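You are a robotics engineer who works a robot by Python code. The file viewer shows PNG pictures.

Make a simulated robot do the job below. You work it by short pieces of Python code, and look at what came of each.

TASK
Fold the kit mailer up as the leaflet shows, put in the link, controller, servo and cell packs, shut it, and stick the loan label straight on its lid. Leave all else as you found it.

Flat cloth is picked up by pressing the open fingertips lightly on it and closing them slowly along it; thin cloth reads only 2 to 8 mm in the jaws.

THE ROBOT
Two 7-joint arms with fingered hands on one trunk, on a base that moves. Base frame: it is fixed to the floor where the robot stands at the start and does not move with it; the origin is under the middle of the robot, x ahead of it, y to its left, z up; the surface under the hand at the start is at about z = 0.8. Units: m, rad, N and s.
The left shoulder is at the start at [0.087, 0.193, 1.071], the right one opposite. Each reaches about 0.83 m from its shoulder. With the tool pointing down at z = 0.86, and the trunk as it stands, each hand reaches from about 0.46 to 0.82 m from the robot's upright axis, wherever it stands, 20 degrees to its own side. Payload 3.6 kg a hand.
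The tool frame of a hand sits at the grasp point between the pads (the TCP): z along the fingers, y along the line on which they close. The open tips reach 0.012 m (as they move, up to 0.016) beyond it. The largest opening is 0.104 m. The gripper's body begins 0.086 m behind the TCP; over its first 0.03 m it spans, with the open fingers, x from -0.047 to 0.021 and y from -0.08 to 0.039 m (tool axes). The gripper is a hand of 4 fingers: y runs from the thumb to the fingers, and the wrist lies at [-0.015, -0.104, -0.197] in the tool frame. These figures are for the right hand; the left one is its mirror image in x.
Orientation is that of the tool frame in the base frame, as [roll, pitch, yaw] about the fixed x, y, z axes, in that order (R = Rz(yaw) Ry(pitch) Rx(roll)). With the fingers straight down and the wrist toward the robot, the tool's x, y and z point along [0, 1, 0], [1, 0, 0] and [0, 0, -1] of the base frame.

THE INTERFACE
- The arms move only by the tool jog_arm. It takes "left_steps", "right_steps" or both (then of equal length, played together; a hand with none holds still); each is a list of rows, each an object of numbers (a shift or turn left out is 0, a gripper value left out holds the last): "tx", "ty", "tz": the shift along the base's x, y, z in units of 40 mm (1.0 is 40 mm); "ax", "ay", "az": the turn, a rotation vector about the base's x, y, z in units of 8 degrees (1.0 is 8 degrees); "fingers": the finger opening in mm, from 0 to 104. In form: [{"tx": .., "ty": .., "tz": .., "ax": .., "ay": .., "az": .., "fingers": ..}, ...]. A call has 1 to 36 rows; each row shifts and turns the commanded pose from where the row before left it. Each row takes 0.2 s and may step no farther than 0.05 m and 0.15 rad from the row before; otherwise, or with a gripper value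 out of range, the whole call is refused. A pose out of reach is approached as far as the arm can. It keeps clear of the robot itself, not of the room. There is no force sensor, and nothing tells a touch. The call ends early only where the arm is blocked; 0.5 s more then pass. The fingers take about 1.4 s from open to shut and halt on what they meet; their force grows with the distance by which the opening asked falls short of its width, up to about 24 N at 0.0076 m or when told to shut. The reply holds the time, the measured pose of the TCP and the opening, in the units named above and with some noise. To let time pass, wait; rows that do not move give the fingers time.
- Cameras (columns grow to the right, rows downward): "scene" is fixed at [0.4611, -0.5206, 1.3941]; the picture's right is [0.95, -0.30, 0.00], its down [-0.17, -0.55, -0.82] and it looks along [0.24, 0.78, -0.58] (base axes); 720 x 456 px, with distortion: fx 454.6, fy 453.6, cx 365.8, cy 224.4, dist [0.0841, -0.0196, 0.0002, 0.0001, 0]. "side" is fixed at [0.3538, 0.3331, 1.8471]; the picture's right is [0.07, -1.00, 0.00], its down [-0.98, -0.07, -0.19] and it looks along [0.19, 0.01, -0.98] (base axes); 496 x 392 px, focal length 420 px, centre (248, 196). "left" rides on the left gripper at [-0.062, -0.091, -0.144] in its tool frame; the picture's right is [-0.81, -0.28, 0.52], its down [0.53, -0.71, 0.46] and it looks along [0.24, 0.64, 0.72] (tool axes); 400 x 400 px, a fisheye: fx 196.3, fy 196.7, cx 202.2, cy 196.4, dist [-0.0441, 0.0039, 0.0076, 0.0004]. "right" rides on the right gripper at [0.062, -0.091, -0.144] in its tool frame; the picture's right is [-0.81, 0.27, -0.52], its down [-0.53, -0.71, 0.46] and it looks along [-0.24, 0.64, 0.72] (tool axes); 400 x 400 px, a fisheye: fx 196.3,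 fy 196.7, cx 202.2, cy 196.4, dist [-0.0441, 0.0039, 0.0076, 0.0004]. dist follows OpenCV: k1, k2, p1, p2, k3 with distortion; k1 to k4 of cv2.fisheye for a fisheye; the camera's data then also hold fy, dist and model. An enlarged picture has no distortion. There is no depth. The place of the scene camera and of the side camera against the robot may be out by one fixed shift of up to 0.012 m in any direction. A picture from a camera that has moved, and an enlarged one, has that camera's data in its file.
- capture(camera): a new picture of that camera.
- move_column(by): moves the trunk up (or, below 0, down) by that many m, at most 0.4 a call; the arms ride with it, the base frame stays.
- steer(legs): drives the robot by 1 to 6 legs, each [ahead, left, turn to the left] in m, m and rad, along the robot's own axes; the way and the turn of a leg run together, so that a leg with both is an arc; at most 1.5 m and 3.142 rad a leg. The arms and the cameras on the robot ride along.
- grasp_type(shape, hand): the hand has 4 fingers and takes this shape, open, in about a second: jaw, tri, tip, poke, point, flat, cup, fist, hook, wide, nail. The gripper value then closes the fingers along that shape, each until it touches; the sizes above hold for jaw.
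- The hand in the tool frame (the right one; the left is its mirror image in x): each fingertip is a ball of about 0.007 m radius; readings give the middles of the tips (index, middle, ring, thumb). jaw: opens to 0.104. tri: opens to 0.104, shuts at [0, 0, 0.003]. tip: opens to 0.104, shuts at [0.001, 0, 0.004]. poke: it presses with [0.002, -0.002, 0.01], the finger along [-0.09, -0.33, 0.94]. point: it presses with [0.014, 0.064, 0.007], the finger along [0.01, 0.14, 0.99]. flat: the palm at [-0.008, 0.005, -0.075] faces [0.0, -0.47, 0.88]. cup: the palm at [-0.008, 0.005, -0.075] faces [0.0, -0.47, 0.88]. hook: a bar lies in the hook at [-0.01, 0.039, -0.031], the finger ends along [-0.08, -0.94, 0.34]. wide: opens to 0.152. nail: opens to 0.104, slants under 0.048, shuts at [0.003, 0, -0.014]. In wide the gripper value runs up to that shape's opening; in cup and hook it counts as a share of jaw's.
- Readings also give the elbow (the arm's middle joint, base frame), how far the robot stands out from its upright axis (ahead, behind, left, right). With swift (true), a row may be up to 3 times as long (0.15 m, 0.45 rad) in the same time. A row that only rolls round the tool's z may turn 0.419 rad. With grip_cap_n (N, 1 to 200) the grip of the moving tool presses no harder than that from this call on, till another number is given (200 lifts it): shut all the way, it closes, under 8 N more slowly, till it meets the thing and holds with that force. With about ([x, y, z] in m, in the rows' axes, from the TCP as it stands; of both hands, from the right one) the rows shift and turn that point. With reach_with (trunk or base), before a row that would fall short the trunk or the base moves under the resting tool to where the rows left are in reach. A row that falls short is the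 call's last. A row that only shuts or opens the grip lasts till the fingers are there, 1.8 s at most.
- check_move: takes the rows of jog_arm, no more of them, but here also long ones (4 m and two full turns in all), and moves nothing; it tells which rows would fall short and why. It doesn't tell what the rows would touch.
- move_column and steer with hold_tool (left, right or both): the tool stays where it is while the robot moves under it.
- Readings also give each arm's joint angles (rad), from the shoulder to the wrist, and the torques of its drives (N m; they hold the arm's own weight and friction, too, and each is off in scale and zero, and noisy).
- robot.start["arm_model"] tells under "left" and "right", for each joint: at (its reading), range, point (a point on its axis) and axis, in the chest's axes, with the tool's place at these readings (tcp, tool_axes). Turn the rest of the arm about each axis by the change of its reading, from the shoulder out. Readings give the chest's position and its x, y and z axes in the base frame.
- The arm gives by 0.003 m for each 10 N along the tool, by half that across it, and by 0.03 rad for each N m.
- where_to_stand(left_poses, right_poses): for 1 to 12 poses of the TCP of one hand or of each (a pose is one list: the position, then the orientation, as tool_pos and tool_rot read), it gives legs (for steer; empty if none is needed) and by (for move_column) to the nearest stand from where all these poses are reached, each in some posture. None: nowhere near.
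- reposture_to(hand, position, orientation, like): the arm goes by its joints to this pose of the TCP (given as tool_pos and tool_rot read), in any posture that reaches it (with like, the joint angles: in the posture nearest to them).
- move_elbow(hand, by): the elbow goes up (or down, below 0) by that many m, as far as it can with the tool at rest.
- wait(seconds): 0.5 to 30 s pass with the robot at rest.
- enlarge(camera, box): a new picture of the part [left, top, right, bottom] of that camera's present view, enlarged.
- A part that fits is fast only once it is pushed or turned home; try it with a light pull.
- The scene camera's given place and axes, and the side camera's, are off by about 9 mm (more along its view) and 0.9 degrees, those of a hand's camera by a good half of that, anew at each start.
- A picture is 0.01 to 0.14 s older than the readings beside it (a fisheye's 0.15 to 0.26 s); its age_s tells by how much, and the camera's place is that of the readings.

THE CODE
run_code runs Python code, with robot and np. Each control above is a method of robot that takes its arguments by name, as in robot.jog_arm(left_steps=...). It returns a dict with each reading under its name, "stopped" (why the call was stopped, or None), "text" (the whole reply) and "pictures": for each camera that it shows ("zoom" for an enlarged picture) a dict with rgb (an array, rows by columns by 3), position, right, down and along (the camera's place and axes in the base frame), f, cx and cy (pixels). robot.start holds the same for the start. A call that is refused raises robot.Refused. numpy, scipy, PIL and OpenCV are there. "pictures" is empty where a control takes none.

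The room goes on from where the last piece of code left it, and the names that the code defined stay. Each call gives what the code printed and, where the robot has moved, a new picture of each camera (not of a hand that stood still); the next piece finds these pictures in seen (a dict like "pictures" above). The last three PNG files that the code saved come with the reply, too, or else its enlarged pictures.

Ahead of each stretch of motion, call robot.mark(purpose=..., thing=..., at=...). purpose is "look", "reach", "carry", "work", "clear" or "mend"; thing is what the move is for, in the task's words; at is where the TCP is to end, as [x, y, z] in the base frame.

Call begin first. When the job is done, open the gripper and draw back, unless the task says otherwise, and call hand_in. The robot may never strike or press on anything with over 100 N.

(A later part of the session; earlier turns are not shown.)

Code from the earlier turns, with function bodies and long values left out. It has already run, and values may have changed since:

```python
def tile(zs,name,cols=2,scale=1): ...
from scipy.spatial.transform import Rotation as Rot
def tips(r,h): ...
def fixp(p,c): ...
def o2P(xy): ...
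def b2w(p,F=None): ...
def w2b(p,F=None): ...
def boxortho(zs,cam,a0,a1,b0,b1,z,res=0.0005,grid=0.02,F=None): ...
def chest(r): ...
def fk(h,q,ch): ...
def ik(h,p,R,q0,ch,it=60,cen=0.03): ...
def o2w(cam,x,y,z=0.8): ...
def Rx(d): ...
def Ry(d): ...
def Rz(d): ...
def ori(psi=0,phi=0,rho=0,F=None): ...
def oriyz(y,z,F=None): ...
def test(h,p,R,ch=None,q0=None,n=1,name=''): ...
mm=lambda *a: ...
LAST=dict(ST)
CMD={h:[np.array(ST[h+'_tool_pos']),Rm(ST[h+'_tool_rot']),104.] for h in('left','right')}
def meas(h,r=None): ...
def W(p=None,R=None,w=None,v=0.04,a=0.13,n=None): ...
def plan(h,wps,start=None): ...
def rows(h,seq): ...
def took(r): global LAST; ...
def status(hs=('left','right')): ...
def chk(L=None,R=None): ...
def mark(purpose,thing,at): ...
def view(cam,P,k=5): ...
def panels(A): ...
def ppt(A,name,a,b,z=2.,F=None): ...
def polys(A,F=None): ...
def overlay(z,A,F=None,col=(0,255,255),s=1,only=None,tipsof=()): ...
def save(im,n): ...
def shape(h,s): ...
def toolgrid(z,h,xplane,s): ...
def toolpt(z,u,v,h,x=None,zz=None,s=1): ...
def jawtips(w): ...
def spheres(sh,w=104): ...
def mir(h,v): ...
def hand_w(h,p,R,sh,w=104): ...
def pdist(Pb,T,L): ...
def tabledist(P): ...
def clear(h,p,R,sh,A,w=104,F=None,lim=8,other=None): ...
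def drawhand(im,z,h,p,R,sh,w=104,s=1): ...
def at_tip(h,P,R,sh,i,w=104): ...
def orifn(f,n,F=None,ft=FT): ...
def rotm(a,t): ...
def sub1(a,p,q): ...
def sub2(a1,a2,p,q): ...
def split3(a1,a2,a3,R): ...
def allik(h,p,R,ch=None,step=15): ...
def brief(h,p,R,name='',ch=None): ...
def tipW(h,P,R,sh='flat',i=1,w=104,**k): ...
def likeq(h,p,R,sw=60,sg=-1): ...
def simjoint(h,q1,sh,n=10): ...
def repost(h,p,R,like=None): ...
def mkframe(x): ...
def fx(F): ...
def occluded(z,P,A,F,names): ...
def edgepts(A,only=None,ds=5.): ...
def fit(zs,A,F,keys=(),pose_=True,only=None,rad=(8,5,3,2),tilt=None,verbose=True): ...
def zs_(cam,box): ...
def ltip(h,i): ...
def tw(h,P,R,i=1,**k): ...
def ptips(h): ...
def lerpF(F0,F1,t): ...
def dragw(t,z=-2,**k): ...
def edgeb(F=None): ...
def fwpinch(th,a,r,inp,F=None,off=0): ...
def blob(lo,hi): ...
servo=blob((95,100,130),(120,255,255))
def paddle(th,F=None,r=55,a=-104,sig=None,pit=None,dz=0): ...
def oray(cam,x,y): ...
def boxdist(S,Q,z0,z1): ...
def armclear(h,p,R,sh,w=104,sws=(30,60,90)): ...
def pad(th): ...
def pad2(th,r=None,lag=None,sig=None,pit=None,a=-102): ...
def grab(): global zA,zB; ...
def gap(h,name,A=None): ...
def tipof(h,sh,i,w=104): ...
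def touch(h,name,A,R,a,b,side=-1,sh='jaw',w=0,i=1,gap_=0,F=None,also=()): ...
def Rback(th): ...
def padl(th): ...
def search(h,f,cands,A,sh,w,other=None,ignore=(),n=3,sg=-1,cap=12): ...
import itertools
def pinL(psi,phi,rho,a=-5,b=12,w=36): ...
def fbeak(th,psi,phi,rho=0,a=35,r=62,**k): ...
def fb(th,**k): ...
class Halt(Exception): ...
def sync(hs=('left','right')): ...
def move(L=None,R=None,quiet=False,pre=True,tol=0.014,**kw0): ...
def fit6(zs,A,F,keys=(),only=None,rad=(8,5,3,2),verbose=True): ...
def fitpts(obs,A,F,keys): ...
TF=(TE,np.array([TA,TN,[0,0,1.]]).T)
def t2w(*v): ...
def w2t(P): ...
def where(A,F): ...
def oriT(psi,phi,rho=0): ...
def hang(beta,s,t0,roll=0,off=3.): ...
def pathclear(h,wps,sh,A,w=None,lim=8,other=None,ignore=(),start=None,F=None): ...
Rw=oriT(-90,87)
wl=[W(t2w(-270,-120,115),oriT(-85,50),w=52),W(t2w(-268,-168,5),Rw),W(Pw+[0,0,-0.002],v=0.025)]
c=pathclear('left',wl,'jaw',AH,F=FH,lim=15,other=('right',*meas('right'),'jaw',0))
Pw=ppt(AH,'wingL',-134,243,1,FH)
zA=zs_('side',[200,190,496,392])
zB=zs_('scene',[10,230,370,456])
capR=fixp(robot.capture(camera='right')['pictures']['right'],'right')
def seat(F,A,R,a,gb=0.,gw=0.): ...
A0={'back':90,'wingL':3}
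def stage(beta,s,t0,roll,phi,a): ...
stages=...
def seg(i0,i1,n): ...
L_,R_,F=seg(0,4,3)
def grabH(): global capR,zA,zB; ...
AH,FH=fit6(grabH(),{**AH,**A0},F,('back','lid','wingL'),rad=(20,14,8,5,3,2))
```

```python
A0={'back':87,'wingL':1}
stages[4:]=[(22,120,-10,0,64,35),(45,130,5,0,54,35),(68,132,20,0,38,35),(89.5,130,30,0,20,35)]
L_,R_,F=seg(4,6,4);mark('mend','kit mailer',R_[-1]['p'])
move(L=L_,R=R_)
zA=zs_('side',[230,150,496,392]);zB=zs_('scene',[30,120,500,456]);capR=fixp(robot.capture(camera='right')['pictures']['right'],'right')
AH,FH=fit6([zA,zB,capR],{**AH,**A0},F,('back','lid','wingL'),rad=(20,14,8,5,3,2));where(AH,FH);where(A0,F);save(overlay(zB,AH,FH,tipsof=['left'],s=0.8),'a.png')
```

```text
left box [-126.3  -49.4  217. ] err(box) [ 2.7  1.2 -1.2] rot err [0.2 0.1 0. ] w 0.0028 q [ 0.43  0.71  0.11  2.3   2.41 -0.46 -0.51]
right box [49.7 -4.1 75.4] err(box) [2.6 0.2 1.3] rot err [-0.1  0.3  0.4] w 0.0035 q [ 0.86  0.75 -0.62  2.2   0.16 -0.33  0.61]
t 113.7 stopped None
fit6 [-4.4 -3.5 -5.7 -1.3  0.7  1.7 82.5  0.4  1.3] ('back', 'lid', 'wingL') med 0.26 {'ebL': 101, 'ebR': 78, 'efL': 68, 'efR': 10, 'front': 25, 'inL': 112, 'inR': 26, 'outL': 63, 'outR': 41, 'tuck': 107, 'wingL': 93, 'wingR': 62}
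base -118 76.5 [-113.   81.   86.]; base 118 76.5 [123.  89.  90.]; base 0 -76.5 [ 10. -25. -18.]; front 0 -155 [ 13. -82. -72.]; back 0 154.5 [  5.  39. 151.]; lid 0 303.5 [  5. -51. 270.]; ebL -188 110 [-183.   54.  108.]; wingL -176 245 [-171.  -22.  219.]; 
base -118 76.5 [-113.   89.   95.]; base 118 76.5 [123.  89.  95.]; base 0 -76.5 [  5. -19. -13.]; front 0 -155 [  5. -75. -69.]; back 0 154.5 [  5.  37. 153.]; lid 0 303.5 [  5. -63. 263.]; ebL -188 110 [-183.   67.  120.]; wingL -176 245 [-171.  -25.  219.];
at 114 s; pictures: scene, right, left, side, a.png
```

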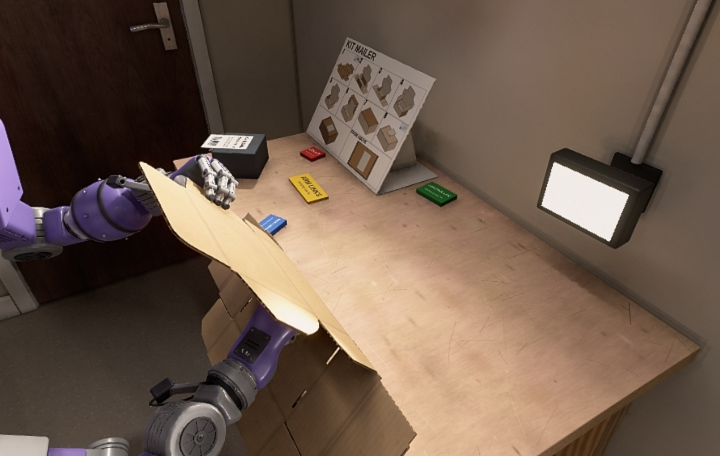

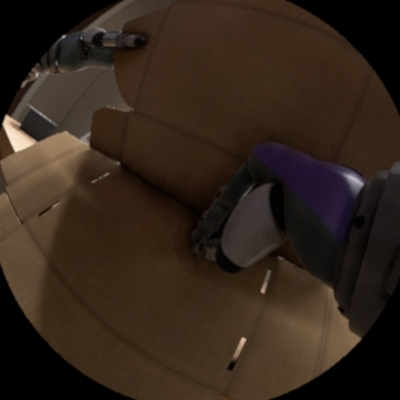

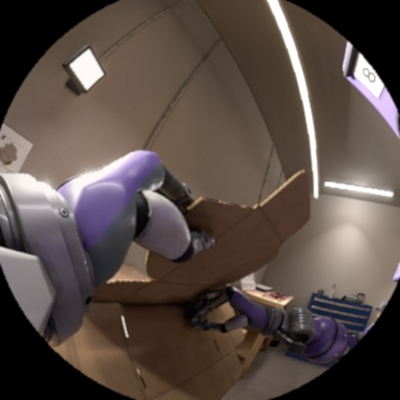

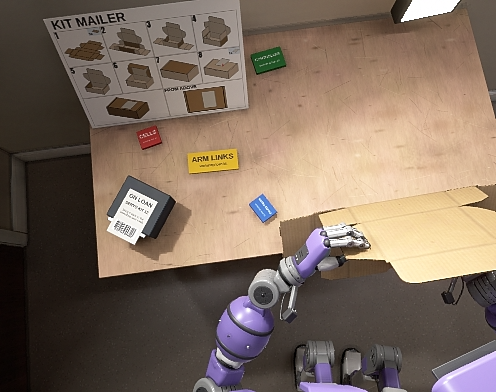

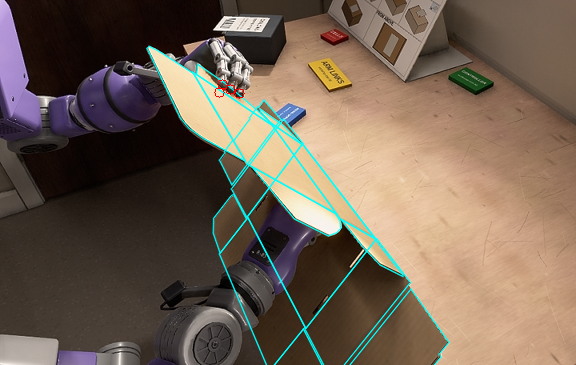

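```python
stages[6:]=[(68,135,20,0,38,35),(89.5,137,30,0,20,30)]
L_,R_,F=seg(6,8,4);mark('mend','kit mailer',R_[-1]['p'])
move(L=L_,R=R_)
def grab(): 
    global zA,zB
    zA=zs_('side',[265,100,496,320]);zB=zs_('scene',[120,100,560,456]);return [zA,zB]
capR=fixp(robot.capture(camera='right')['pictures']['right'],'right')
AH,FH=fit6(grab()+[capR],{**AH,**A0},F,('back','lid','wingL','front','ebL','ebR','efL','efR'),rad=(20,14,8,5,3,2));where(AH,FH);save(overlay(zB,AH,FH,tipsof=['left'],s=0.8),'a.png')
```

```text
left box [-84.  112.5 169.1] err(box) [-0.5  1.   0.5] rot err [ 0.2  0.  -0. ] w 0.0028 q [ 1.24  1.04 -0.75  1.84  2.38 -0.19  0.34]
right box [77.8 43.9 19.5] err(box) [ 4.3 -2.2  0.6] rot err [-0.3  0.2  0.4] w 0.0033 q [ 1.51  0.76 -1.07  1.92  0.78 -0.8   0.43]
t 115.8 stopped None
fit6 [-8.4 -2.   1.1 -0.3  0.7  1.3 83.3  0.2  1.9  0.7  5.2 -0.1  0.8 -3.8] ('back', 'lid', 'wingL', 'front', 'ebL', 'ebR', 'efL', 'efR') med 0.22 {'ebL': 99, 'ebR': 87, 'efL': 83, 'efR': 12, 'front': 48, 'inL': 121, 'inR': 35, 'outL': 55, 'outR': 39, 'tuck': 129, 'wingL': 101, 'wingR': 78}
base -118 76.5 [-89. 126.   2.]; base 118 76.5 [146. 131.   3.]; base 0 -76.5 [ 32. -25.   3.]; front 0 -155 [  34. -103.    4.]; back 0 154.5 [ 28. 138.  80.]; lid 0 303.5 [ 27. 155. 228.]; ebL -188 110 [-159.  122.   36.]; wingL -176 245 [-148.  142.  170.];
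at 116 s; pictures: scene, right, left, side, a.png
```

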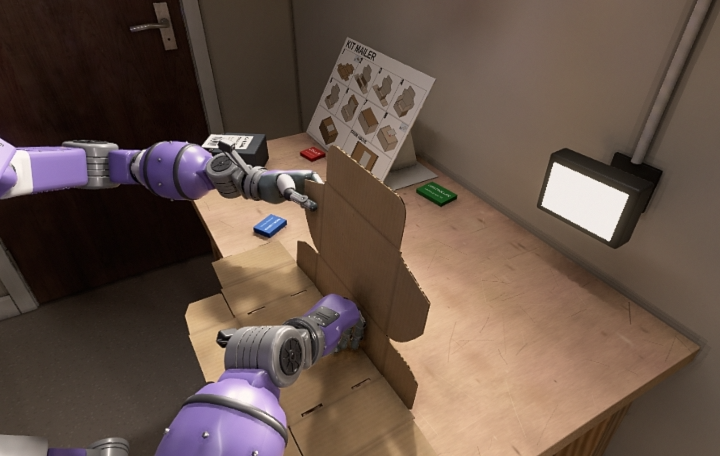

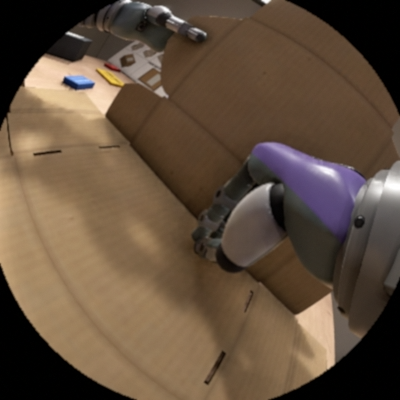

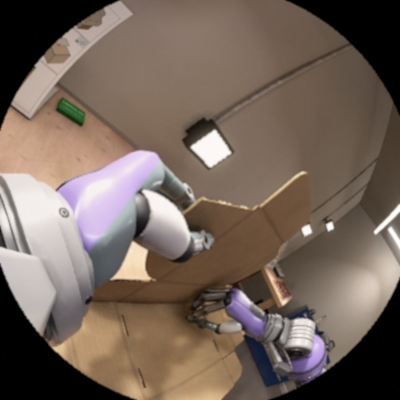

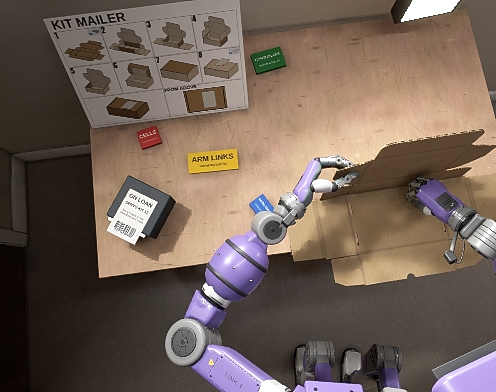

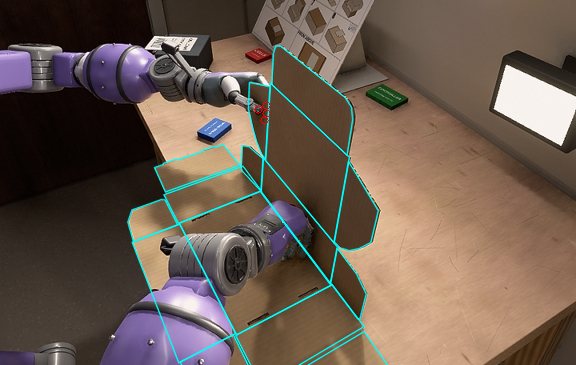

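```python
ANG,BOX,xx=fit([zA,zB],{**AH,'efL':0,'efR':0},mkframe(fx(FH)),keys=('back','front'),rad=(5,3,2));print(edgeb())
def pinH(h,psi,phi,rho,a,b,w=36,F=None):
    R=ori(psi,phi,rho,F);T=mir(h,jawtips(w))/1000@R.T;p=b2w(mm(a,b,0),F)-R@tipof(h,'jaw',1,w)*[1,1,0];p[2]=0.8115-T[:,2].min();return p,R
PR=pinH('right',78,0,0,15,24)
print(clear('right',*PR,'jaw',{**ANG,'back':90,'front':133},w=36,lim=12));brief('right',*PR)
wr=[W(b2w(mm(35,12,24)),ori(40,12)),W(PR[0]+[0,0,0.008],PR[1],w=36),W(PR[0]-[0,0,0.003],v=0.006)]
pathclear('right',wr,'jaw',ANG,ignore=('base','table'))
pl_=ppt({**ANG,'back':91},'wingL',-134,243,1)
mark('reach','kit mailer',PR[0])
move(R=wr)
move(L=[W(pl_+[0,0,0.0],n=2),W(w=40,n=3)],quiet=True)
ANG,BOX,xx=fit(grab(),{**ANG,'back':88},BOX,keys=('back','lid','wingL'),rad=(14,8,5,3,2));save(overlay(zB,ANG,s=0.6),'a.png')
```

```text
fit [529.3 -19.  -77.1  83.    3.7] ('back', 'front') med 0.21 {np.str_('ebL'): 61, np.str_('ebR'): 72, np.str_('efL'): 71, np.str_('efR'): 12, np.str_('front'): 48, np.str_('inL'): 75, np.str_('inR'): 24, np.str_('outL'): 32, np.str_('outR'): 30, np.str_('tuck'): 122, np.str_('wingL'): 64, np.str_('wingR'): 74}
[-45.4, -47.3, -49.2, -51.0, -52.0, -54.8]
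{('base', 0): 3.5, ('base', 1): 2.5, ('base', 2): 6.7, ('base', 3): 3.9, ('base', 13): 11.7, ('front', 13): 7.8, ('table', 1): 4.5}
 wr [ 0.56 -0.16  1.01] | q6+ sw 15..135 best 90 m0.75 [ 2.1  0.6 -1.6  1.5 -1.2  1.   2.3] | q6- sw 15..120 best 90 m0.89 [ 2.1  0.6 -1.6  1.5  2.  -1.  -0.9]
right worst {}
right box [39.1  8.6 15.4] err(box) [1.6 0.4 2.7] rot err [-0.1  0.1  0.5] w 0.035 q [ 1.8   0.6  -1.18  1.48  1.72 -1.26 -0.84]
t 118.3 stopped None
fit [529.1 -18.6 -76.9  87.2   0.2   6.5] ('back', 'lid', 'wingL') med 0.24 {np.str_('ebL'): 45, np.str_('ebR'): 65, np.str_('efL'): 76, np.str_('efR'): 36, np.str_('front'): 59, np.str_('inL'): 71, np.str_('inR'): 8, np.str_('outL'): 30, np.str_('outR'): 39, np.str_('tuck'): 122, np.str_('wingL'): 81, np.str_('wingR'): 68}
at 121 s; pictures: scene, right, left, side, a.png
```

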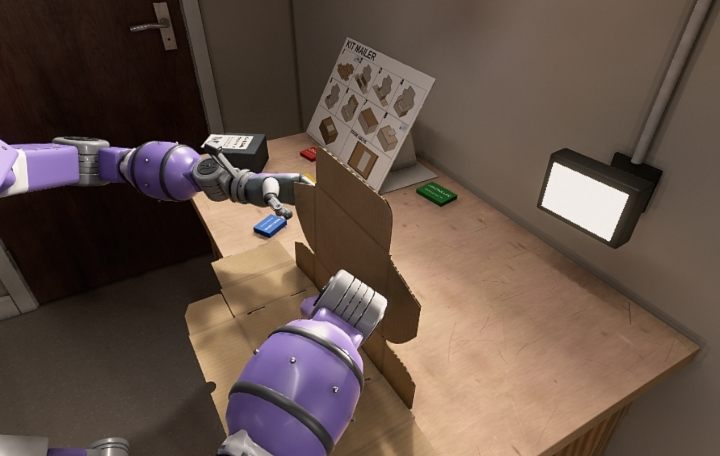

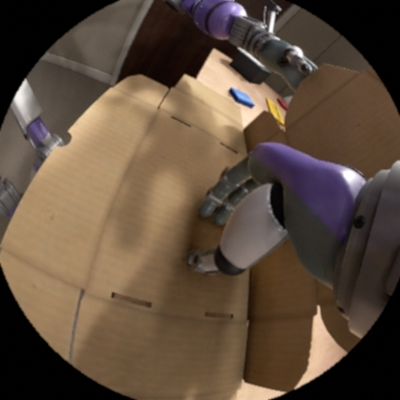

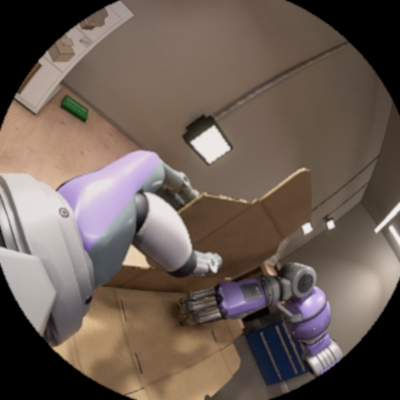

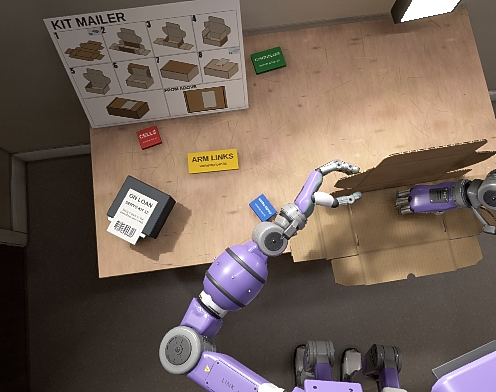

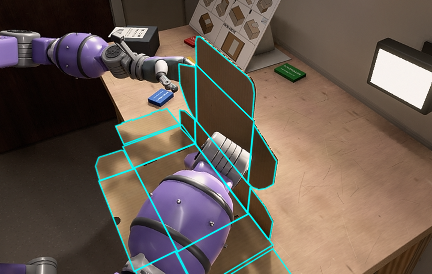

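```python
def fb(th,**k): return touch('left','front',{**ANG,'front':th},ori(-55,np.interp(th,[0,70,132],[80,72,55])),0,-76.5-62,-1,'jaw',0,1,also=('efL',),**k)
oth=('right',*meas('right'),'jaw',36)
for th in(3,30,60,95,134):
    p,R=fb(th);T=panels({'front':th})['front'][0];q=(w2b(p+mir('left',jawtips(0))@R.T/1000)*1000-T[:3,3])@T[:3,:3]
    print(th,clear('left',p,R,'jaw',{**ANG,'front':th},w=0,lim=4,other=oth),q[[1,3]].round(0).tolist());brief('left',p,R)
p0,R0=fb(3,gap_=8)
wl=[W(CMD['left'][0]+BOX[1]@mm(-75,0,0)),W(b2w(mm(-215,-60,110)),ori(-85,55),w=0),W(b2w(mm(-120,-215,10)),ori(-65,75)),W(p0+BOX[1]@mm(-25,-60,0),R0),W(p0,v=0.025)]
pathclear('left',wl,'jaw',ANG,lim=15,other=oth)
for w in wl[1:4]: brief('left',w['p'],w['R'])
print(robot.check_move(left_steps=rows('left',plan('left',wl)))['text'][:300])
```

```text
3 {('front', 12): -0.0} [[-0.0, -139.0, -42.0], [3.0, -149.0, -56.0]]
 wr [0.23 0.1  0.69] | q6+ sw -30..105 best 15 m0.72 [ 0.4  0.4 -0.7  1.8  0.2  0.7 -0.1] | q6- sw -30..105 best 75 m0.67 [ 1.2  0.6 -1.9  1.8 -1.8 -1.3  2.3]
30 {('front', 12): 0.0} [[0.0, -139.0, -33.0], [2.0, -142.0, -51.0]]
 wr [0.22 0.1  0.74] | q6+ sw -30..105 best 0 m0.49 [ 0.2  0.3 -0.5  2.  -0.3  0.5  0.3] | q6- sw -30..105 best 45 m0.49 [ 0.7  0.7 -1.3  2.  -2.1 -0.8  2.3]
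60 {('front', 12): 0.0} [[0.0, -139.0, -23.0], [2.0, -133.0, -41.0]]
 wr [0.24 0.11 0.79] | q6+ sw -30..105 best -15 m0.32 [ 0.1  0.  -0.3  2.2 -1.2  0.5  1.2] | q6- sw -30..105 best -15 m0.32 [ 0.1  0.  -0.3  2.2  1.9 -0.5 -2. ]
95 {('front', 2): 0.0} [[0.0, -138.0, -18.0], [0.0, -125.0, -31.0]]
 wr [0.27 0.12 0.85] | q6+ sw -30..120 best -15 m0.22 [ 0.2 -0.1 -0.2  2.3 -1.9  0.6  1.9] | q6- sw -30..120 best -15 m0.22 [ 0.2 -0.1 -0.2  2.3  1.2 -0.6 -1.2]
134 {('front', 2): 0.0, ('hand', 2, 10): 27.4} [[0.0, -139.0, -14.0], [-1.0, -120.0, -16.0]]
 wr [0.32 0.13 0.88] | q6+ sw -15..120 best 0 m0.25 [ 0.4  0.  -0.3  2.3 -2.3  0.7  2.5] | q6- sw -15..120 best 0 m0.25 [ 0.4  0.  -0.3  2.3  0.8 -0.7 -0.7]
left worst {'wingL': (13.6, (0,), 0), 'front': (9.0, (12,), 26)}
 wr [0.37 0.39 0.94] | q6+ sw -15..150 best 30 m0.49 [ 0.6  0.5  0.4  2.  -1.1  1.3  2.1] | q6- sw -15..150 best 30 m0.49 [ 0.6  0.5  0.4  2.   2.1 -1.3 -1. ]
 wr [0.17 0.23 0.76] | q6+ sw 0..135 best 15 m0.31 [-0.2 -0.1  0.2  2.2 -1.   1.2  1.2] | q6- sw 0..135 best 15 m0.31 [-0.2 -0.1  0.2  2.2  2.1 -1.2 -1.9]
 wr [0.17 0.11 0.68] | q6+ sw -30..90 best 0 m0.66 [ 0.2  0.4 -0.7  1.9  0.1  0.8 -0.1] | q6- sw -30..90 best 60 m0.66 [ 1.   0.6 -1.9  1.9 -2.  -1.3  2.2]
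left hand would fall short: row 24 (row 24: the arm would meet the robot's body; short by 0.026 m and 0.035 rad; another posture of the arm reaches the last pose; with reach_with the robot looks for a place from which the rows are in reach)
left fingertips at the last pose, as now bent (base frame):
at 121 s; pictures: scene, side
```

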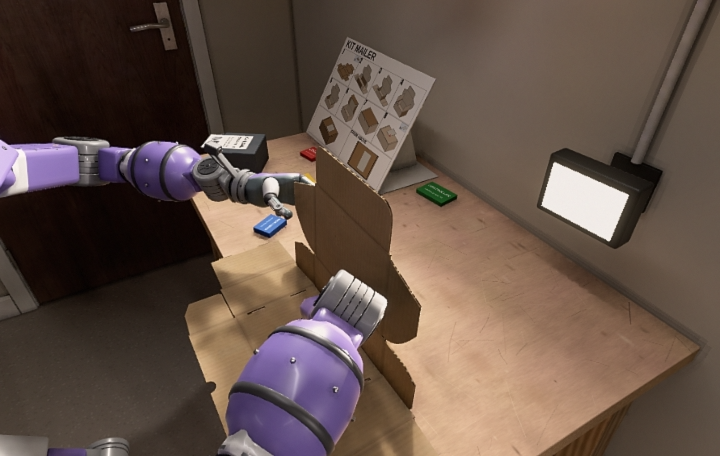

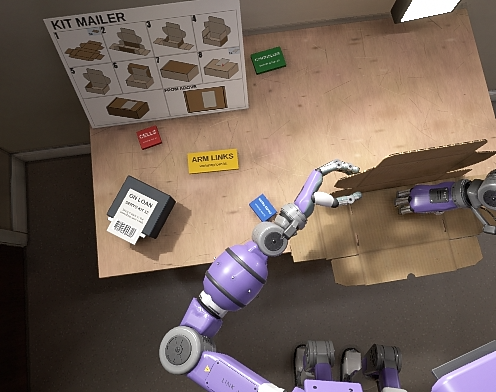

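```python
def fb(th,**k): return touch('left','front',{**ANG,'front':th},ori(np.interp(th,[0,90],[-68,-60]),np.interp(th,[0,70,132],[85,72,55])),np.interp(th,[0,90],[-5,-20]),-76.5-60,-1,'jaw',0,1,also=('efL',),**k)
for th in(3,30,60,95,134):
    p,R=fb(th);print(th,clear('left',p,R,'jaw',{**ANG,'front':th},w=0,lim=4,other=oth),(p+R@mir('left',[-.015,-.104,-.197])).round(2))
p0,R0=fb(3,gap_=8)
wl=[W(CMD['left'][0]+BOX[1]@mm(-75,0,0)),W(b2w(mm(-235,-70,95)),ori(-85,60),w=0),W(b2w(mm(-235,-160,10)),ori(-78,80)),W(p0+BOX[1]@mm(-210,-12,-3),R0),W(p0)]
c=pathclear('left',wl,'jaw',ANG,lim=15,other=oth)
arc=[W(*fb(t)) for t in(15,30,45,60,75,90,105,120,134)]
s=plan('left',wl+arc);print(len(s));print(robot.check_move(left_steps=rows('left',s[1::2]))['text'][:200])
```

```text
3 {('front', 11): 1.3, ('front', 12): 0.1, ('front', 20): 0.0} [0.27 0.13 0.67]
30 {('front', 12): 0.0} [0.25 0.13 0.73]
60 {('front', 12): 0.0} [0.26 0.14 0.79]
95 {('front', 2): 0.0, ('front', 12): 3.3} [0.28 0.15 0.85]
134 {('front', 2): 0.0} [0.33 0.16 0.88]
left worst {'wingL': (13.6, (0,), 0), 'efL': (9.8, (12,), 25), 'front': (9.0, (20,), 26)}
36
every row is in reach
left fingertips at the last pose, as now bent (base frame): [[0.475, -0.031, 0.87], [0.488, -0.019, 0.87], [0.497, -0.006, 0.872], [0.457, -0.003, 0.826]]
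at 121 s; pictures: scene, side
```

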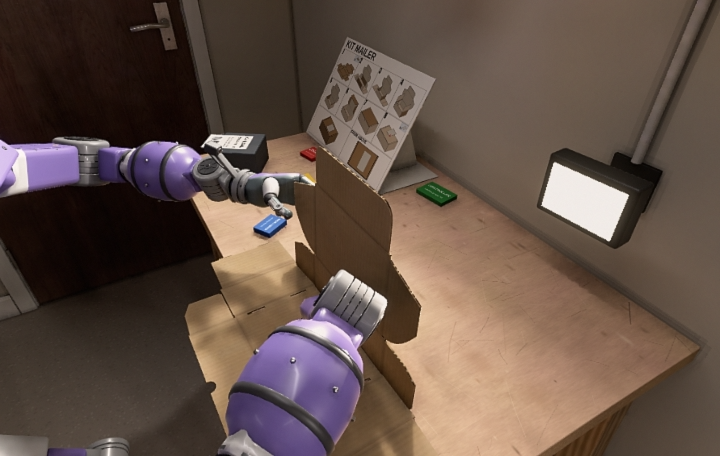

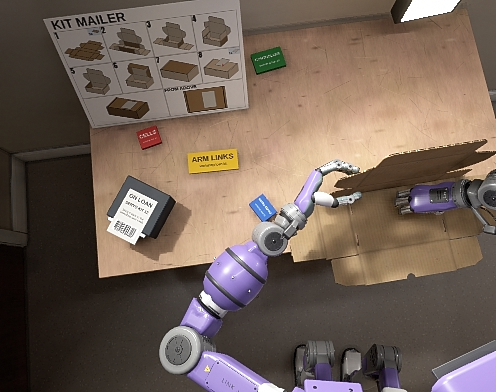

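```python
mark('reach','kit mailer front wall',p0)
move(L=wl,R=[W(CMD['right'][0]-[0,0,0.002])],quiet=True)
mark('work','kit mailer front wall',arc[4]['p'])
move(L=arc[:5])
def cap(h): return fixp(robot.capture(camera=h)['pictures'][h],h)
capR=cap('right')
ANG,BOX,xx=fit(grab()+[capR],{**ANG,'front':73},BOX,keys=('front','back','efL','efR'),rad=(20,14,8,5,3,2));tile([overlay(zB,ANG,s=0.8),overlay(capR,ANG)],'a.png')
```

```text
left box [ -16.1 -128.6   46.7] err(box) [ 1.9 -1.7 -0.8] rot err [0.1 0.3 0. ] w 0.0 q [ 0.26  0.31 -0.39  2.22  2.02 -0.33 -1.79]
t 128.8 stopped None
fit [533.8 -14.  -79.6  67.4  83.8   1.8   1.3] ('front', 'back', 'efL', 'efR') med 0.25 {np.str_('ebL'): 92, np.str_('ebR'): 97, np.str_('efL'): 87, np.str_('efR'): 24, np.str_('front'): 86, np.str_('inL'): 167, np.str_('inR'): 11, np.str_('outL'): 8, np.str_('outR'): 37, np.str_('tuck'): 126, np.str_('wingL'): 121, np.str_('wingR'): 67}
at 129 s; pictures: scene, left, side, a.png
```

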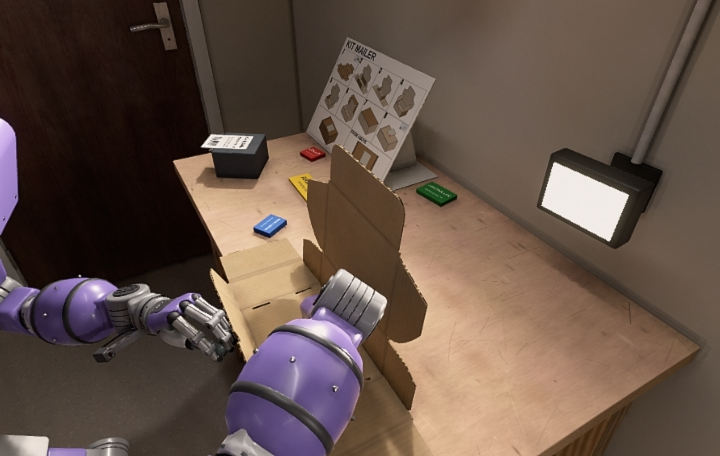

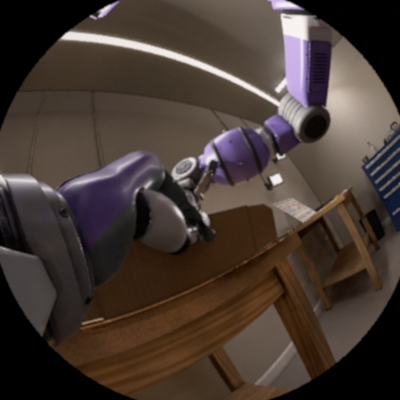

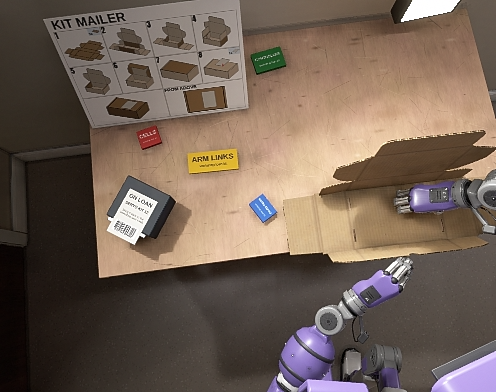

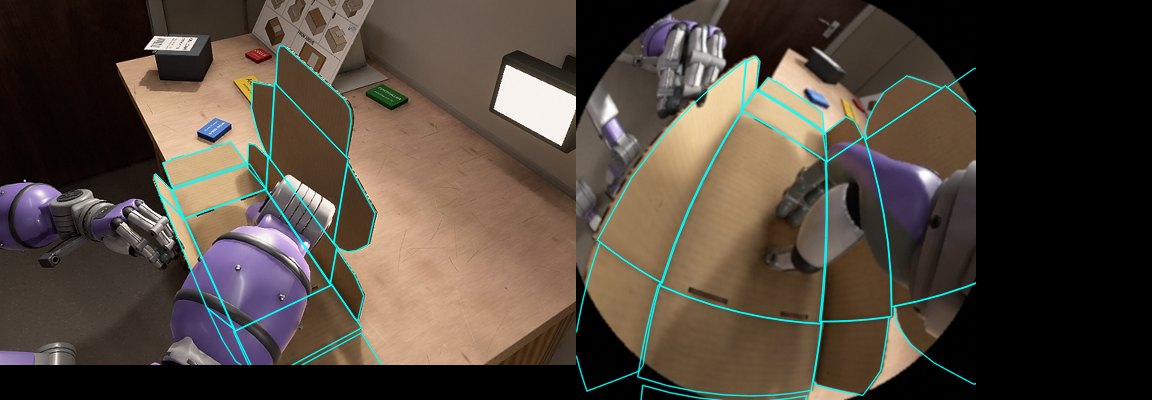

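```python
arc=[W(*fb(t)) for t in(84,96,108,120,132)];mark('work','kit mailer front wall',arc[-1]['p'])
move(L=arc,R=[W(CMD['right'][0]-[0,0,0.002])])
capR=cap('right');capL=cap('left')
ANG,BOX,xx=fit(grab()+[capR],{**ANG,'front':126},BOX,keys=('front','back','efL'),rad=(20,14,8,5,3,2));tile([overlay(zB,ANG,s=0.8),overlay(zA,ANG)],'a.png');print(edgeb(),w2b(servo)[2]*1000)
```

```text
left box [-20.  -64.5  53.8] err(box) [ 1.2 -3.4  1.3] rot err [ 0.1  0.1 -0. ] w 0.0 q [ 1.1   0.93 -1.1   2.24  2.33  0.29 -1.49]
right box [41.9  5.4 14.4] err(box) [0.8 0.9 5.7] rot err [0.2 0.  0.4] w 0.0355 q [ 1.79  0.59 -1.18  1.47  1.72 -1.25 -0.84]
t 130.7 stopped None
fit [545.6 -11.6 -85.3 120.4  83.8  -1.5] ('front', 'back', 'efL') med 0.36 {np.str_('ebL'): 68, np.str_('ebR'): 82, np.str_('efL'): 57, np.str_('efR'): 45, np.str_('front'): 89, np.str_('inL'): 127, np.str_('inR'): 7, np.str_('outL'): 18, np.str_('outR'): 64, np.str_('tuck'): 125, np.str_('wingL'): 117, np.str_('wingR'): 60}
[-104.0, -94.2, -84.3, -74.8, -70.0, -55.6] [-298.015   -5.067   15.   ]
at 131 s; pictures: scene, left, side, a.png
```

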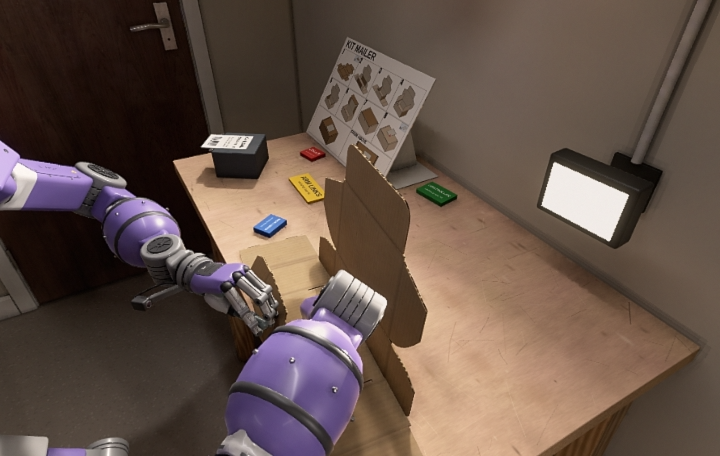

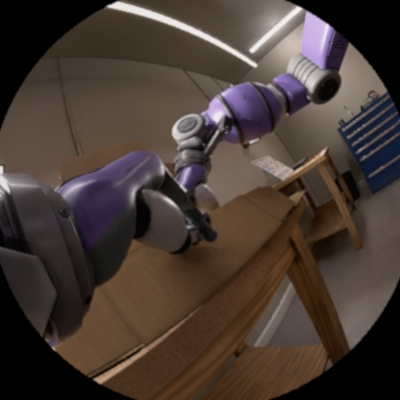

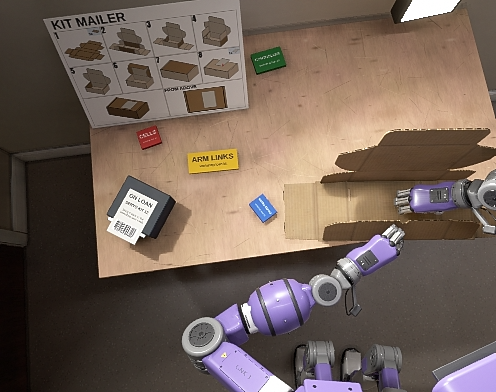

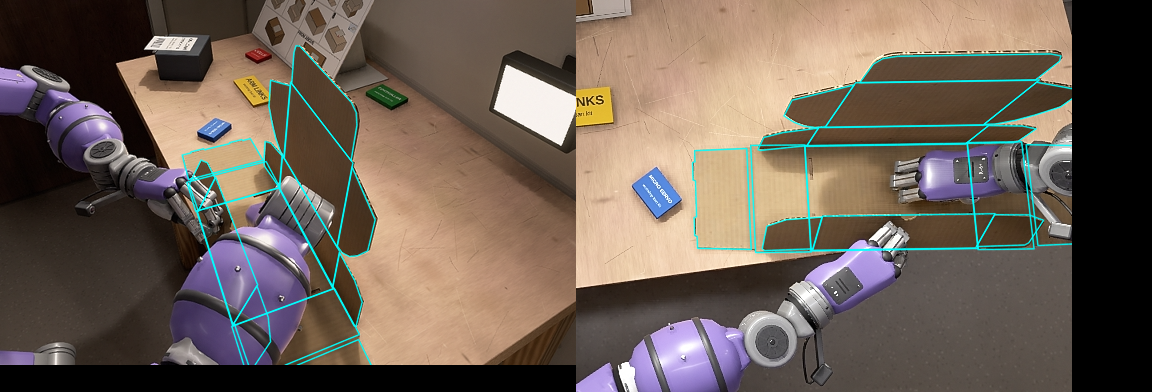

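```python
PR=pinH('right',82,0,0,5,24);print(clear('right',*meas('right'),'jaw',{**ANG,'front':133},w=36,lim=10),clear('right',*PR,'jaw',{**ANG,'front':133},w=36,lim=10));gap('left','front')
pl_=CMD['left'][0]+BOX[1]@mm(0,6,-12)
move(R=[W(PR[0]-[0,0,0.007],PR[1],n=3)],quiet=True)
move(L=[W(pl_,n=2)])
capR=cap('right')
ANG,BOX,xx=fit(grab()+[capR],{**ANG,'front':130},BOX,keys=('front','back'),rad=(20,14,8,5,3,2));save(overlay(zA,ANG),'a.png');print(edgeb(),w2b(servo)[2]*1000);gap('left','front')
```

```text
{('base', 0): 2.2, ('base', 1): 1.2, ('base', 2): 5.5, ('base', 3): 2.6, ('front', 10): 5.7, ('front', 13): 3.3, ('table', 1): 3.2} {('base', 0): 3.5, ('base', 1): 2.5, ('base', 2): 6.7, ('base', 3): 3.9, ('table', 1): 4.5}
left tips in front [[-7.4, -115.5, -30.7], [-13.8, -130.3, -15.6], [-26.1, -134.9, -8.2], [-11.1, -126.7, -27.7]]
left box [-11.4 -71.1  40.5] err(box) [ 2.1 -2.2  0. ] rot err [0.6 0.4 0. ] w 0.0 q [ 1.05  0.9  -1.05  2.19  2.27  0.24 -1.47]
t 134.2 stopped None
fit [546.9 -11.1 -85.7 131.5  83.8] ('front', 'back') med 0.33 {np.str_('ebL'): 75, np.str_('ebR'): 68, np.str_('efL'): 72, np.str_('efR'): 31, np.str_('front'): 79, np.str_('inL'): 132, np.str_('inR'): 7, np.str_('outL'): 18, np.str_('outR'): 54, np.str_('tuck'): 126, np.str_('wingL'): 114, np.str_('wingR'): 56}
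[-107.1, -96.9, -86.4, -76.5, -71.4, -56.4] [-297.5513   -8.1787   15.    ]
left tips in front [[-8.7, -103.3, -23.6], [-11.3, -118.5, -13.7], [-23.5, -127.2, -7.4], [-9.0, -117.7, -25.0]]
at 134 s; pictures: scene, right, left, side, a.png
```

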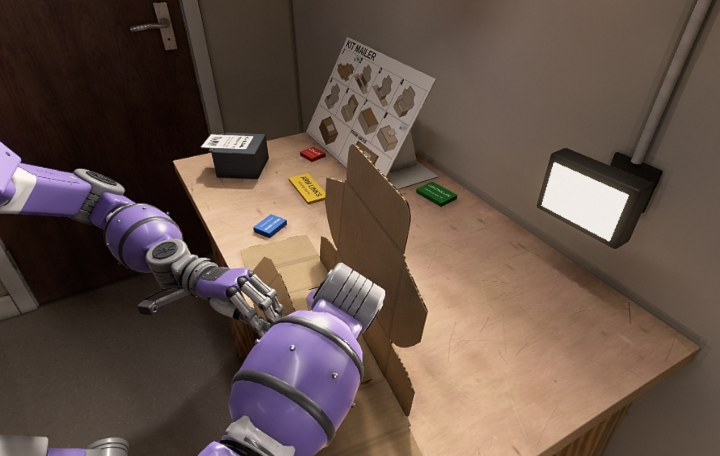

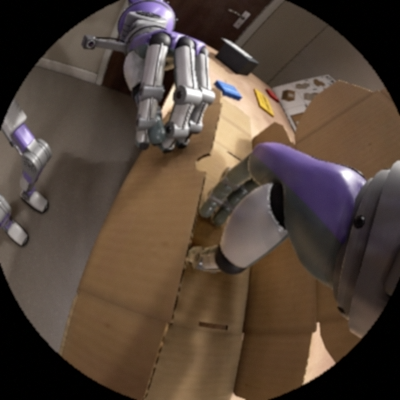

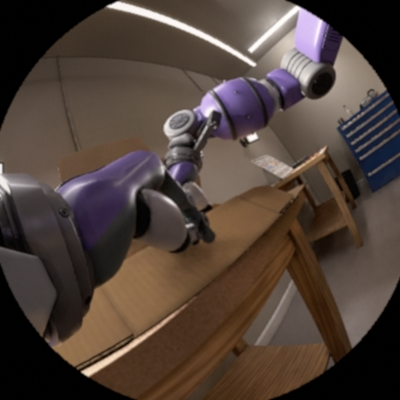

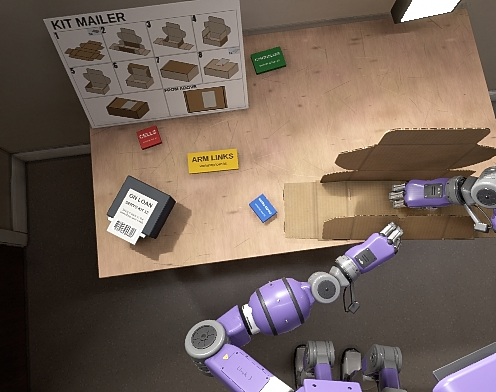

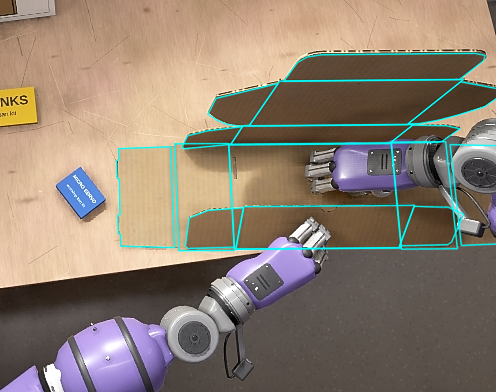

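```python
arc=[W(*fb(t)) for t in(120,100,78)];mark('clear','kit mailer front wall',arc[-1]['p'])
move(L=arc,quiet=True)
capR=cap('right')
ANG,BOX,xx=fit(grab()+[capR],{**ANG,'front':89},BOX,keys=('front','back','efL','efR','ebL','ebR'),rad=(20,14,8,5,3,2));save(overlay(zB,ANG,s=0.7),'a.png');gap('left','front')
def ear(h,nm,g,psi,phi,rho=0,r=52,z=22,A=None,**k):
    s=-1 if nm[2]=='L' else 1;sb=-1 if nm[1]=='f' else 1
    return touch(h,nm,{**(A or ANG),nm:g},ori(psi,phi,rho),s*(115.5+r),sb*(76.5+z),-1,'jaw',0,1,**k)
def contact(h,p,R,nm,A,w=0):
    S,r_,g=hand_w(h,p,R,'jaw',w);T,L=panels(A)[nm];Pb=w2b(S)*1000;d=pdist(Pb,T,L)-r_;i=d.argmin();q=(Pb[i]-T[:3,3])@T[:3,:3];return int(g[i]),q.round(0).tolist()
oth=('right',*meas('right'),'jaw',36)
for nm,gs,psis in(('efL',(0,45,90,133),(-30,-55,-80,-105)),('ebL',(0,30,60,90,133),(-60,-80,-100,-120))):
    for g in gs:
        A={**ANG,nm:g} if nm=='efL' else {**ANG,nm:g,'efL':91}
        print(nm,g,end=' ');c=search('left',lambda *c:ear('left',nm,g,*c,A=A),itertools.product(psis,(15,30,42),(0,)),A,'jaw',0,other=oth,ignore=(nm,),n=2,cap=8);print('   ',contact('left',*ear('left',nm,g,*c,A=A),nm,A))
```

```text
fit [547.1 -10.8 -85.7  92.2  83.7  -0.7  -2.3   5.3  -0.4] ('front', 'back', 'efL', 'efR', 'ebL', 'ebR') med 0.34 {np.str_('ebL'): 78, np.str_('ebR'): 68, np.str_('efL'): 101, np.str_('efR'): 37, np.str_('front'): 99, np.str_('inL'): 144, np.str_('inR'): 8, np.str_('outL'): 33, np.str_('outR'): 45, np.str_('tuck'): 123, np.str_('wingL'): 113, np.str_('wingR'): 60}
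left tips in front [[-14.0, -118.8, -52.3], [-17.8, -124.7, -35.2], [-28.9, -126.1, -23.1], [-17.5, -131.2, -46.1]]
efL 0 ((-80, 42, 0), np.float64(0.56), 8, {})
((-105, 15, 0), np.float64(0.66), 8, {})
    (12, [-172.0, -121.0, -9.0])
efL 45 ((-80, 15, 0), np.float64(0.55), 8, {})
((-105, 15, 0), np.float64(0.67), 8, {})
    (12, [-173.0, -146.0, -9.0])
efL 90 ((-80, 15, 0), np.float64(0.68), 8, {})
((-105, 15, 0), np.float64(0.69), 8, {})
    (11, [-168.0, -145.0, -9.0])
efL 133 ((-80, 15, 0), np.float64(0.69), 8, {})
((-105, 15, 0), np.float64(0.76), 8, {})
    (10, [-161.0, -143.0, -9.0])
ebL 0 ((-80, 30, 0), np.float64(0.73), 6.2, {('table', 3): 6.2})
((-60, 30, 0), np.float64(1.02), 5.5, {('table', 3): 5.5})
    (10, [-174.0, 151.0, -7.0])
ebL 30 ((-60, 15, 0), np.float64(0.94), 6.6, {('wingL', 11): 6.6, ('wingL', 20): 7.9})
((-80, 15, 0), np.float64(0.8), 6.6, {('wingL', 11): 6.6})
    (10, [-165.0, 152.0, -9.0])
ebL 60 ((-60, 15, 0), np.float64(0.77), 8, {})
((-60, 30, 0), np.float64(0.76), 8, {})
    (10, [-175.0, 142.0, -9.0])
ebL 90 ((-60, 15, 0), np.float64(0.65), 8, {})
((-60, 42, 0), np.float64(0.68), 8, {})
    (10, [-184.0, 142.0, -8.0])
ebL 133 ((-80, 42, 0), np.float64(0.89), 8, {})
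((-100, 30, 0), np.float64(0.63), 6.4, {('efL', 10): 6.4})
    (12, [-154.0, 122.0, -9.0])
at 136 s; pictures: scene, left, side, a.png
```

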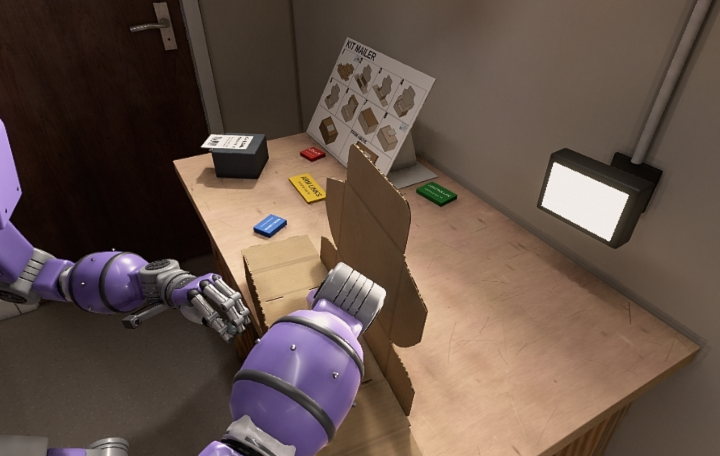

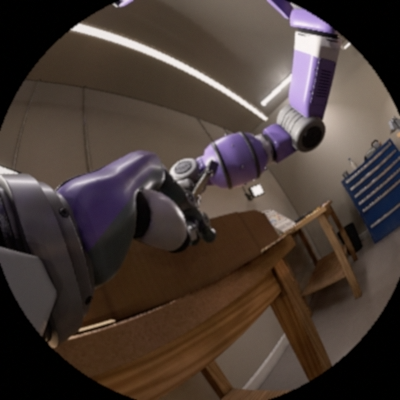

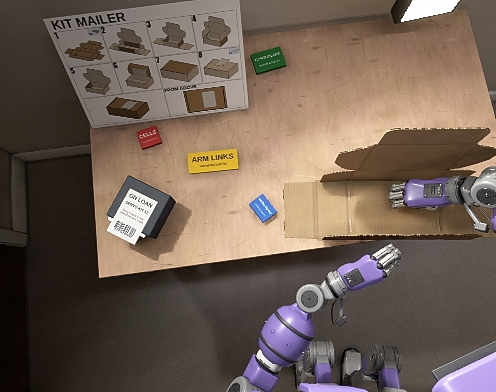

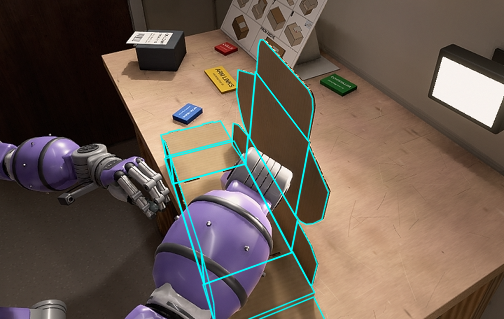

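```python
def efl(g,**k): return ear('left','efL',g,np.interp(g,[0,133],[-78,-100]),np.interp(g,[0,80,133],[25,42,38]),np.interp(g,[0,45,90,133],[24,14,0,-14]),r=np.interp(g,[0,90],[52,48]),z=25,**k)
def ebl(g,**k): return ear('left','ebL',g,np.interp(g,[0,60,133],[-95,-80,-65]),np.interp(g,[0,60,133],[35,40,40]),np.interp(g,[0,45,90,133],[-22,-10,0,10]),r=np.interp(g,[0,45,90],[52,50,48]),z=25,**k)
for g in(0,30,60,90,115,133):
    A={**ANG,'efL':g};p,R=efl(g);print('f',g,contact('left',p,R,'efL',A),{k:v for k,v in clear('left',p,R,'jaw',A,w=0,other=oth).items() if k[0]!='efL'},max([round(x[1],2) for x in allik('left',p,R)]+[-1]))
for g in(0,20,40,60,90,115,133):
    A={**ANG,'efL':92,'ebL':g};p,R=ebl(g);print('b',g,contact('left',p,R,'ebL',A),{k:v for k,v in clear('left',p,R,'jaw',A,w=0,other=oth).items() if k[0]!='ebL'},max([round(x[1],2) for x in allik('left',p,R)]+[-1]))
p0,R0=efl(0,gap_=10)
wl=[W(p0+BOX[1]@mm(10,-22,8),R0),W(p0)];pathclear('left',wl,'jaw',ANG,lim=12);print([clear('right',*meas('right'),'jaw',{**ANG,k:135},w=36,lim=20).get((k,10)) for k in('efL','ebL')])
```

```text
f 0 (2, [-171.0, -113.0, -7.0]) {} 0.23
f 30 (2, [-176.0, -111.0, -7.0]) {('outL', 3): 5.8, ('outL', 13): 6.8} 0.52
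f 60 (12, [-176.0, -127.0, -9.0]) {('outL', 3): 5.0, ('outL', 13): 4.8} 0.79
f 90 (11, [-163.0, -120.0, -9.0]) {('outL', 3): 6.1, ('outL', 13): 5.3} 1.0
f 115 (0, [-148.0, -104.0, -7.0]) {} 0.91
f 133 (0, [-150.0, -106.0, -7.0]) {} 0.83
b 0 (0, [-169.0, 107.0, -7.0]) {} -1
b 20 (0, [-173.0, 105.0, -7.0]) {} 0.39
b 40 (0, [-176.0, 104.0, -7.0]) {} 0.78
b 60 (0, [-178.0, 102.0, -7.0]) {} 1.04
b 90 (0, [-179.0, 101.0, -7.0]) {} 0.91
b 115 (11, [-167.0, 120.0, -9.0]) {('efL', 10): 5.3} 0.77
b 133 (12, [-153.0, 127.0, -9.0]) {('efL', 13): 3.9} 0.7
left worst {'efL': (9.3, (2,), 7)}
[None, None]
at 136 s; pictures: none, as the robot has not moved
```

```python
def efl(g,**k): return ear('left','efL',g,np.interp(g,[0,133],[-78,-100]),np.interp(g,[0,80,133],[25,42,38]),np.interp(g,[0,45,90,133],[24,14,0,-14]),r=np.interp(g,[0,60,90,115],[50,46,52,62]),z=26,**k)
mark('reach','kit mailer front left ear',p0);move(L=wl,quiet=True)
arc=[W(*efl(g)) for g in(12,28,44,60,76,92,106,120,132)];mark('work','kit mailer front left ear',arc[-1]['p'])
move(L=arc)
capR=cap('right');capL=cap('left')
ANG,BOX,xx=fit(grab()+[capR,capL],{**ANG,'efL':128},BOX,keys=('front','efL'),rad=(20,14,8,5,3,2));tile([overlay(zB,ANG,s=0.8),overlay(capR,ANG)],'a.png');gap('left','efL')
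```

```text
left box [-96.8 -28.4  24.9] err(box) [-0.9 -0.4 -1.3] rot err [0.1 0.2 0.1] w 0.0 q [ 1.41  0.65 -0.77  1.29  2.24 -1.38 -1.2 ]
t 140.8 stopped None
fit [547.4 -11.3 -85.7  90.1 124.4] ('front', 'efL') med 0.33 {np.str_('ebL'): 69, np.str_('ebR'): 67, np.str_('efL'): 88, np.str_('efR'): 51, np.str_('front'): 137, np.str_('inL'): 51, np.str_('inR'): 9, np.str_('outL'): 44, np.str_('outR'): 43, np.str_('tuck'): 190, np.str_('wingL'): 123, np.str_('wingR'): 76}
left tips in efL [[-158.8, -99.1, -9.3], [-177.8, -96.6, -11.1], [-190.4, -95.9, -19.7], [-172.2, -109.0, -6.7]]
at 141 s; pictures: scene, left, side, a.png
```

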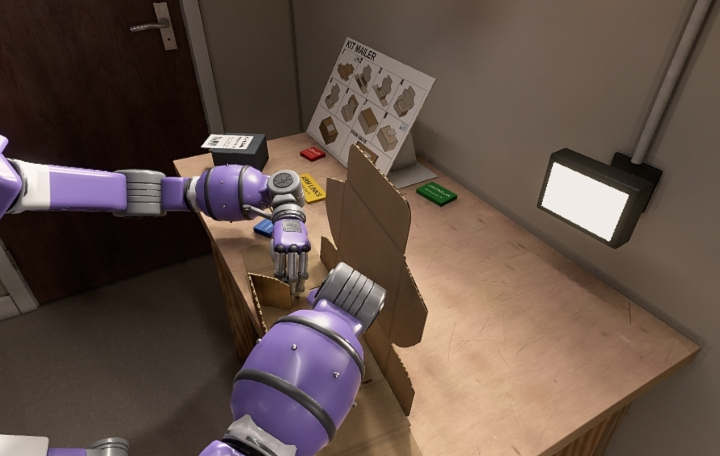

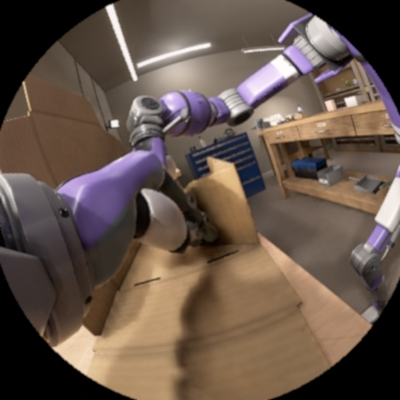

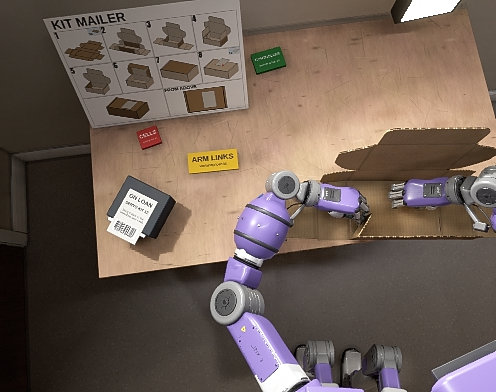

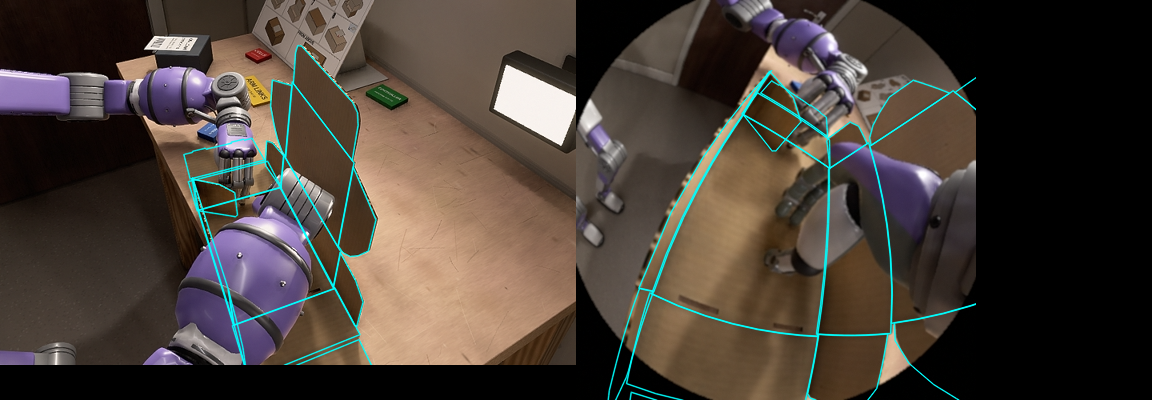

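```python
move(L=[W(*efl(g)) for g in(112,95,78)],quiet=True)
capR=cap('right');capL=cap('left')
ANG,BOX,xx=fit(grab()+[capR,capL],{**ANG,'efL':86},BOX,keys=('front','efL'),rad=(20,14,8,5,3,2));tile([overlay(zB,ANG,s=0.8),overlay(capL,ANG)],'a.png');gap('left','efL')
```

```text
fit [547.3 -11.1 -85.7  88.   85.3] ('front', 'efL') med 0.31 {np.str_('ebL'): 90, np.str_('ebR'): 68, np.str_('efL'): 103, np.str_('efR'): 77, np.str_('front'): 135, np.str_('inL'): 155, np.str_('inR'): 8, np.str_('outL'): 61, np.str_('outR'): 53, np.str_('tuck'): 166, np.str_('wingL'): 114, np.str_('wingR'): 62}
left tips in efL [[-146.1, -93.8, -23.7], [-164.1, -95.3, -18.6], [-179.0, -98.6, -20.0], [-153.3, -103.1, -19.7]]
at 143 s; pictures: scene, left, side, a.png
```

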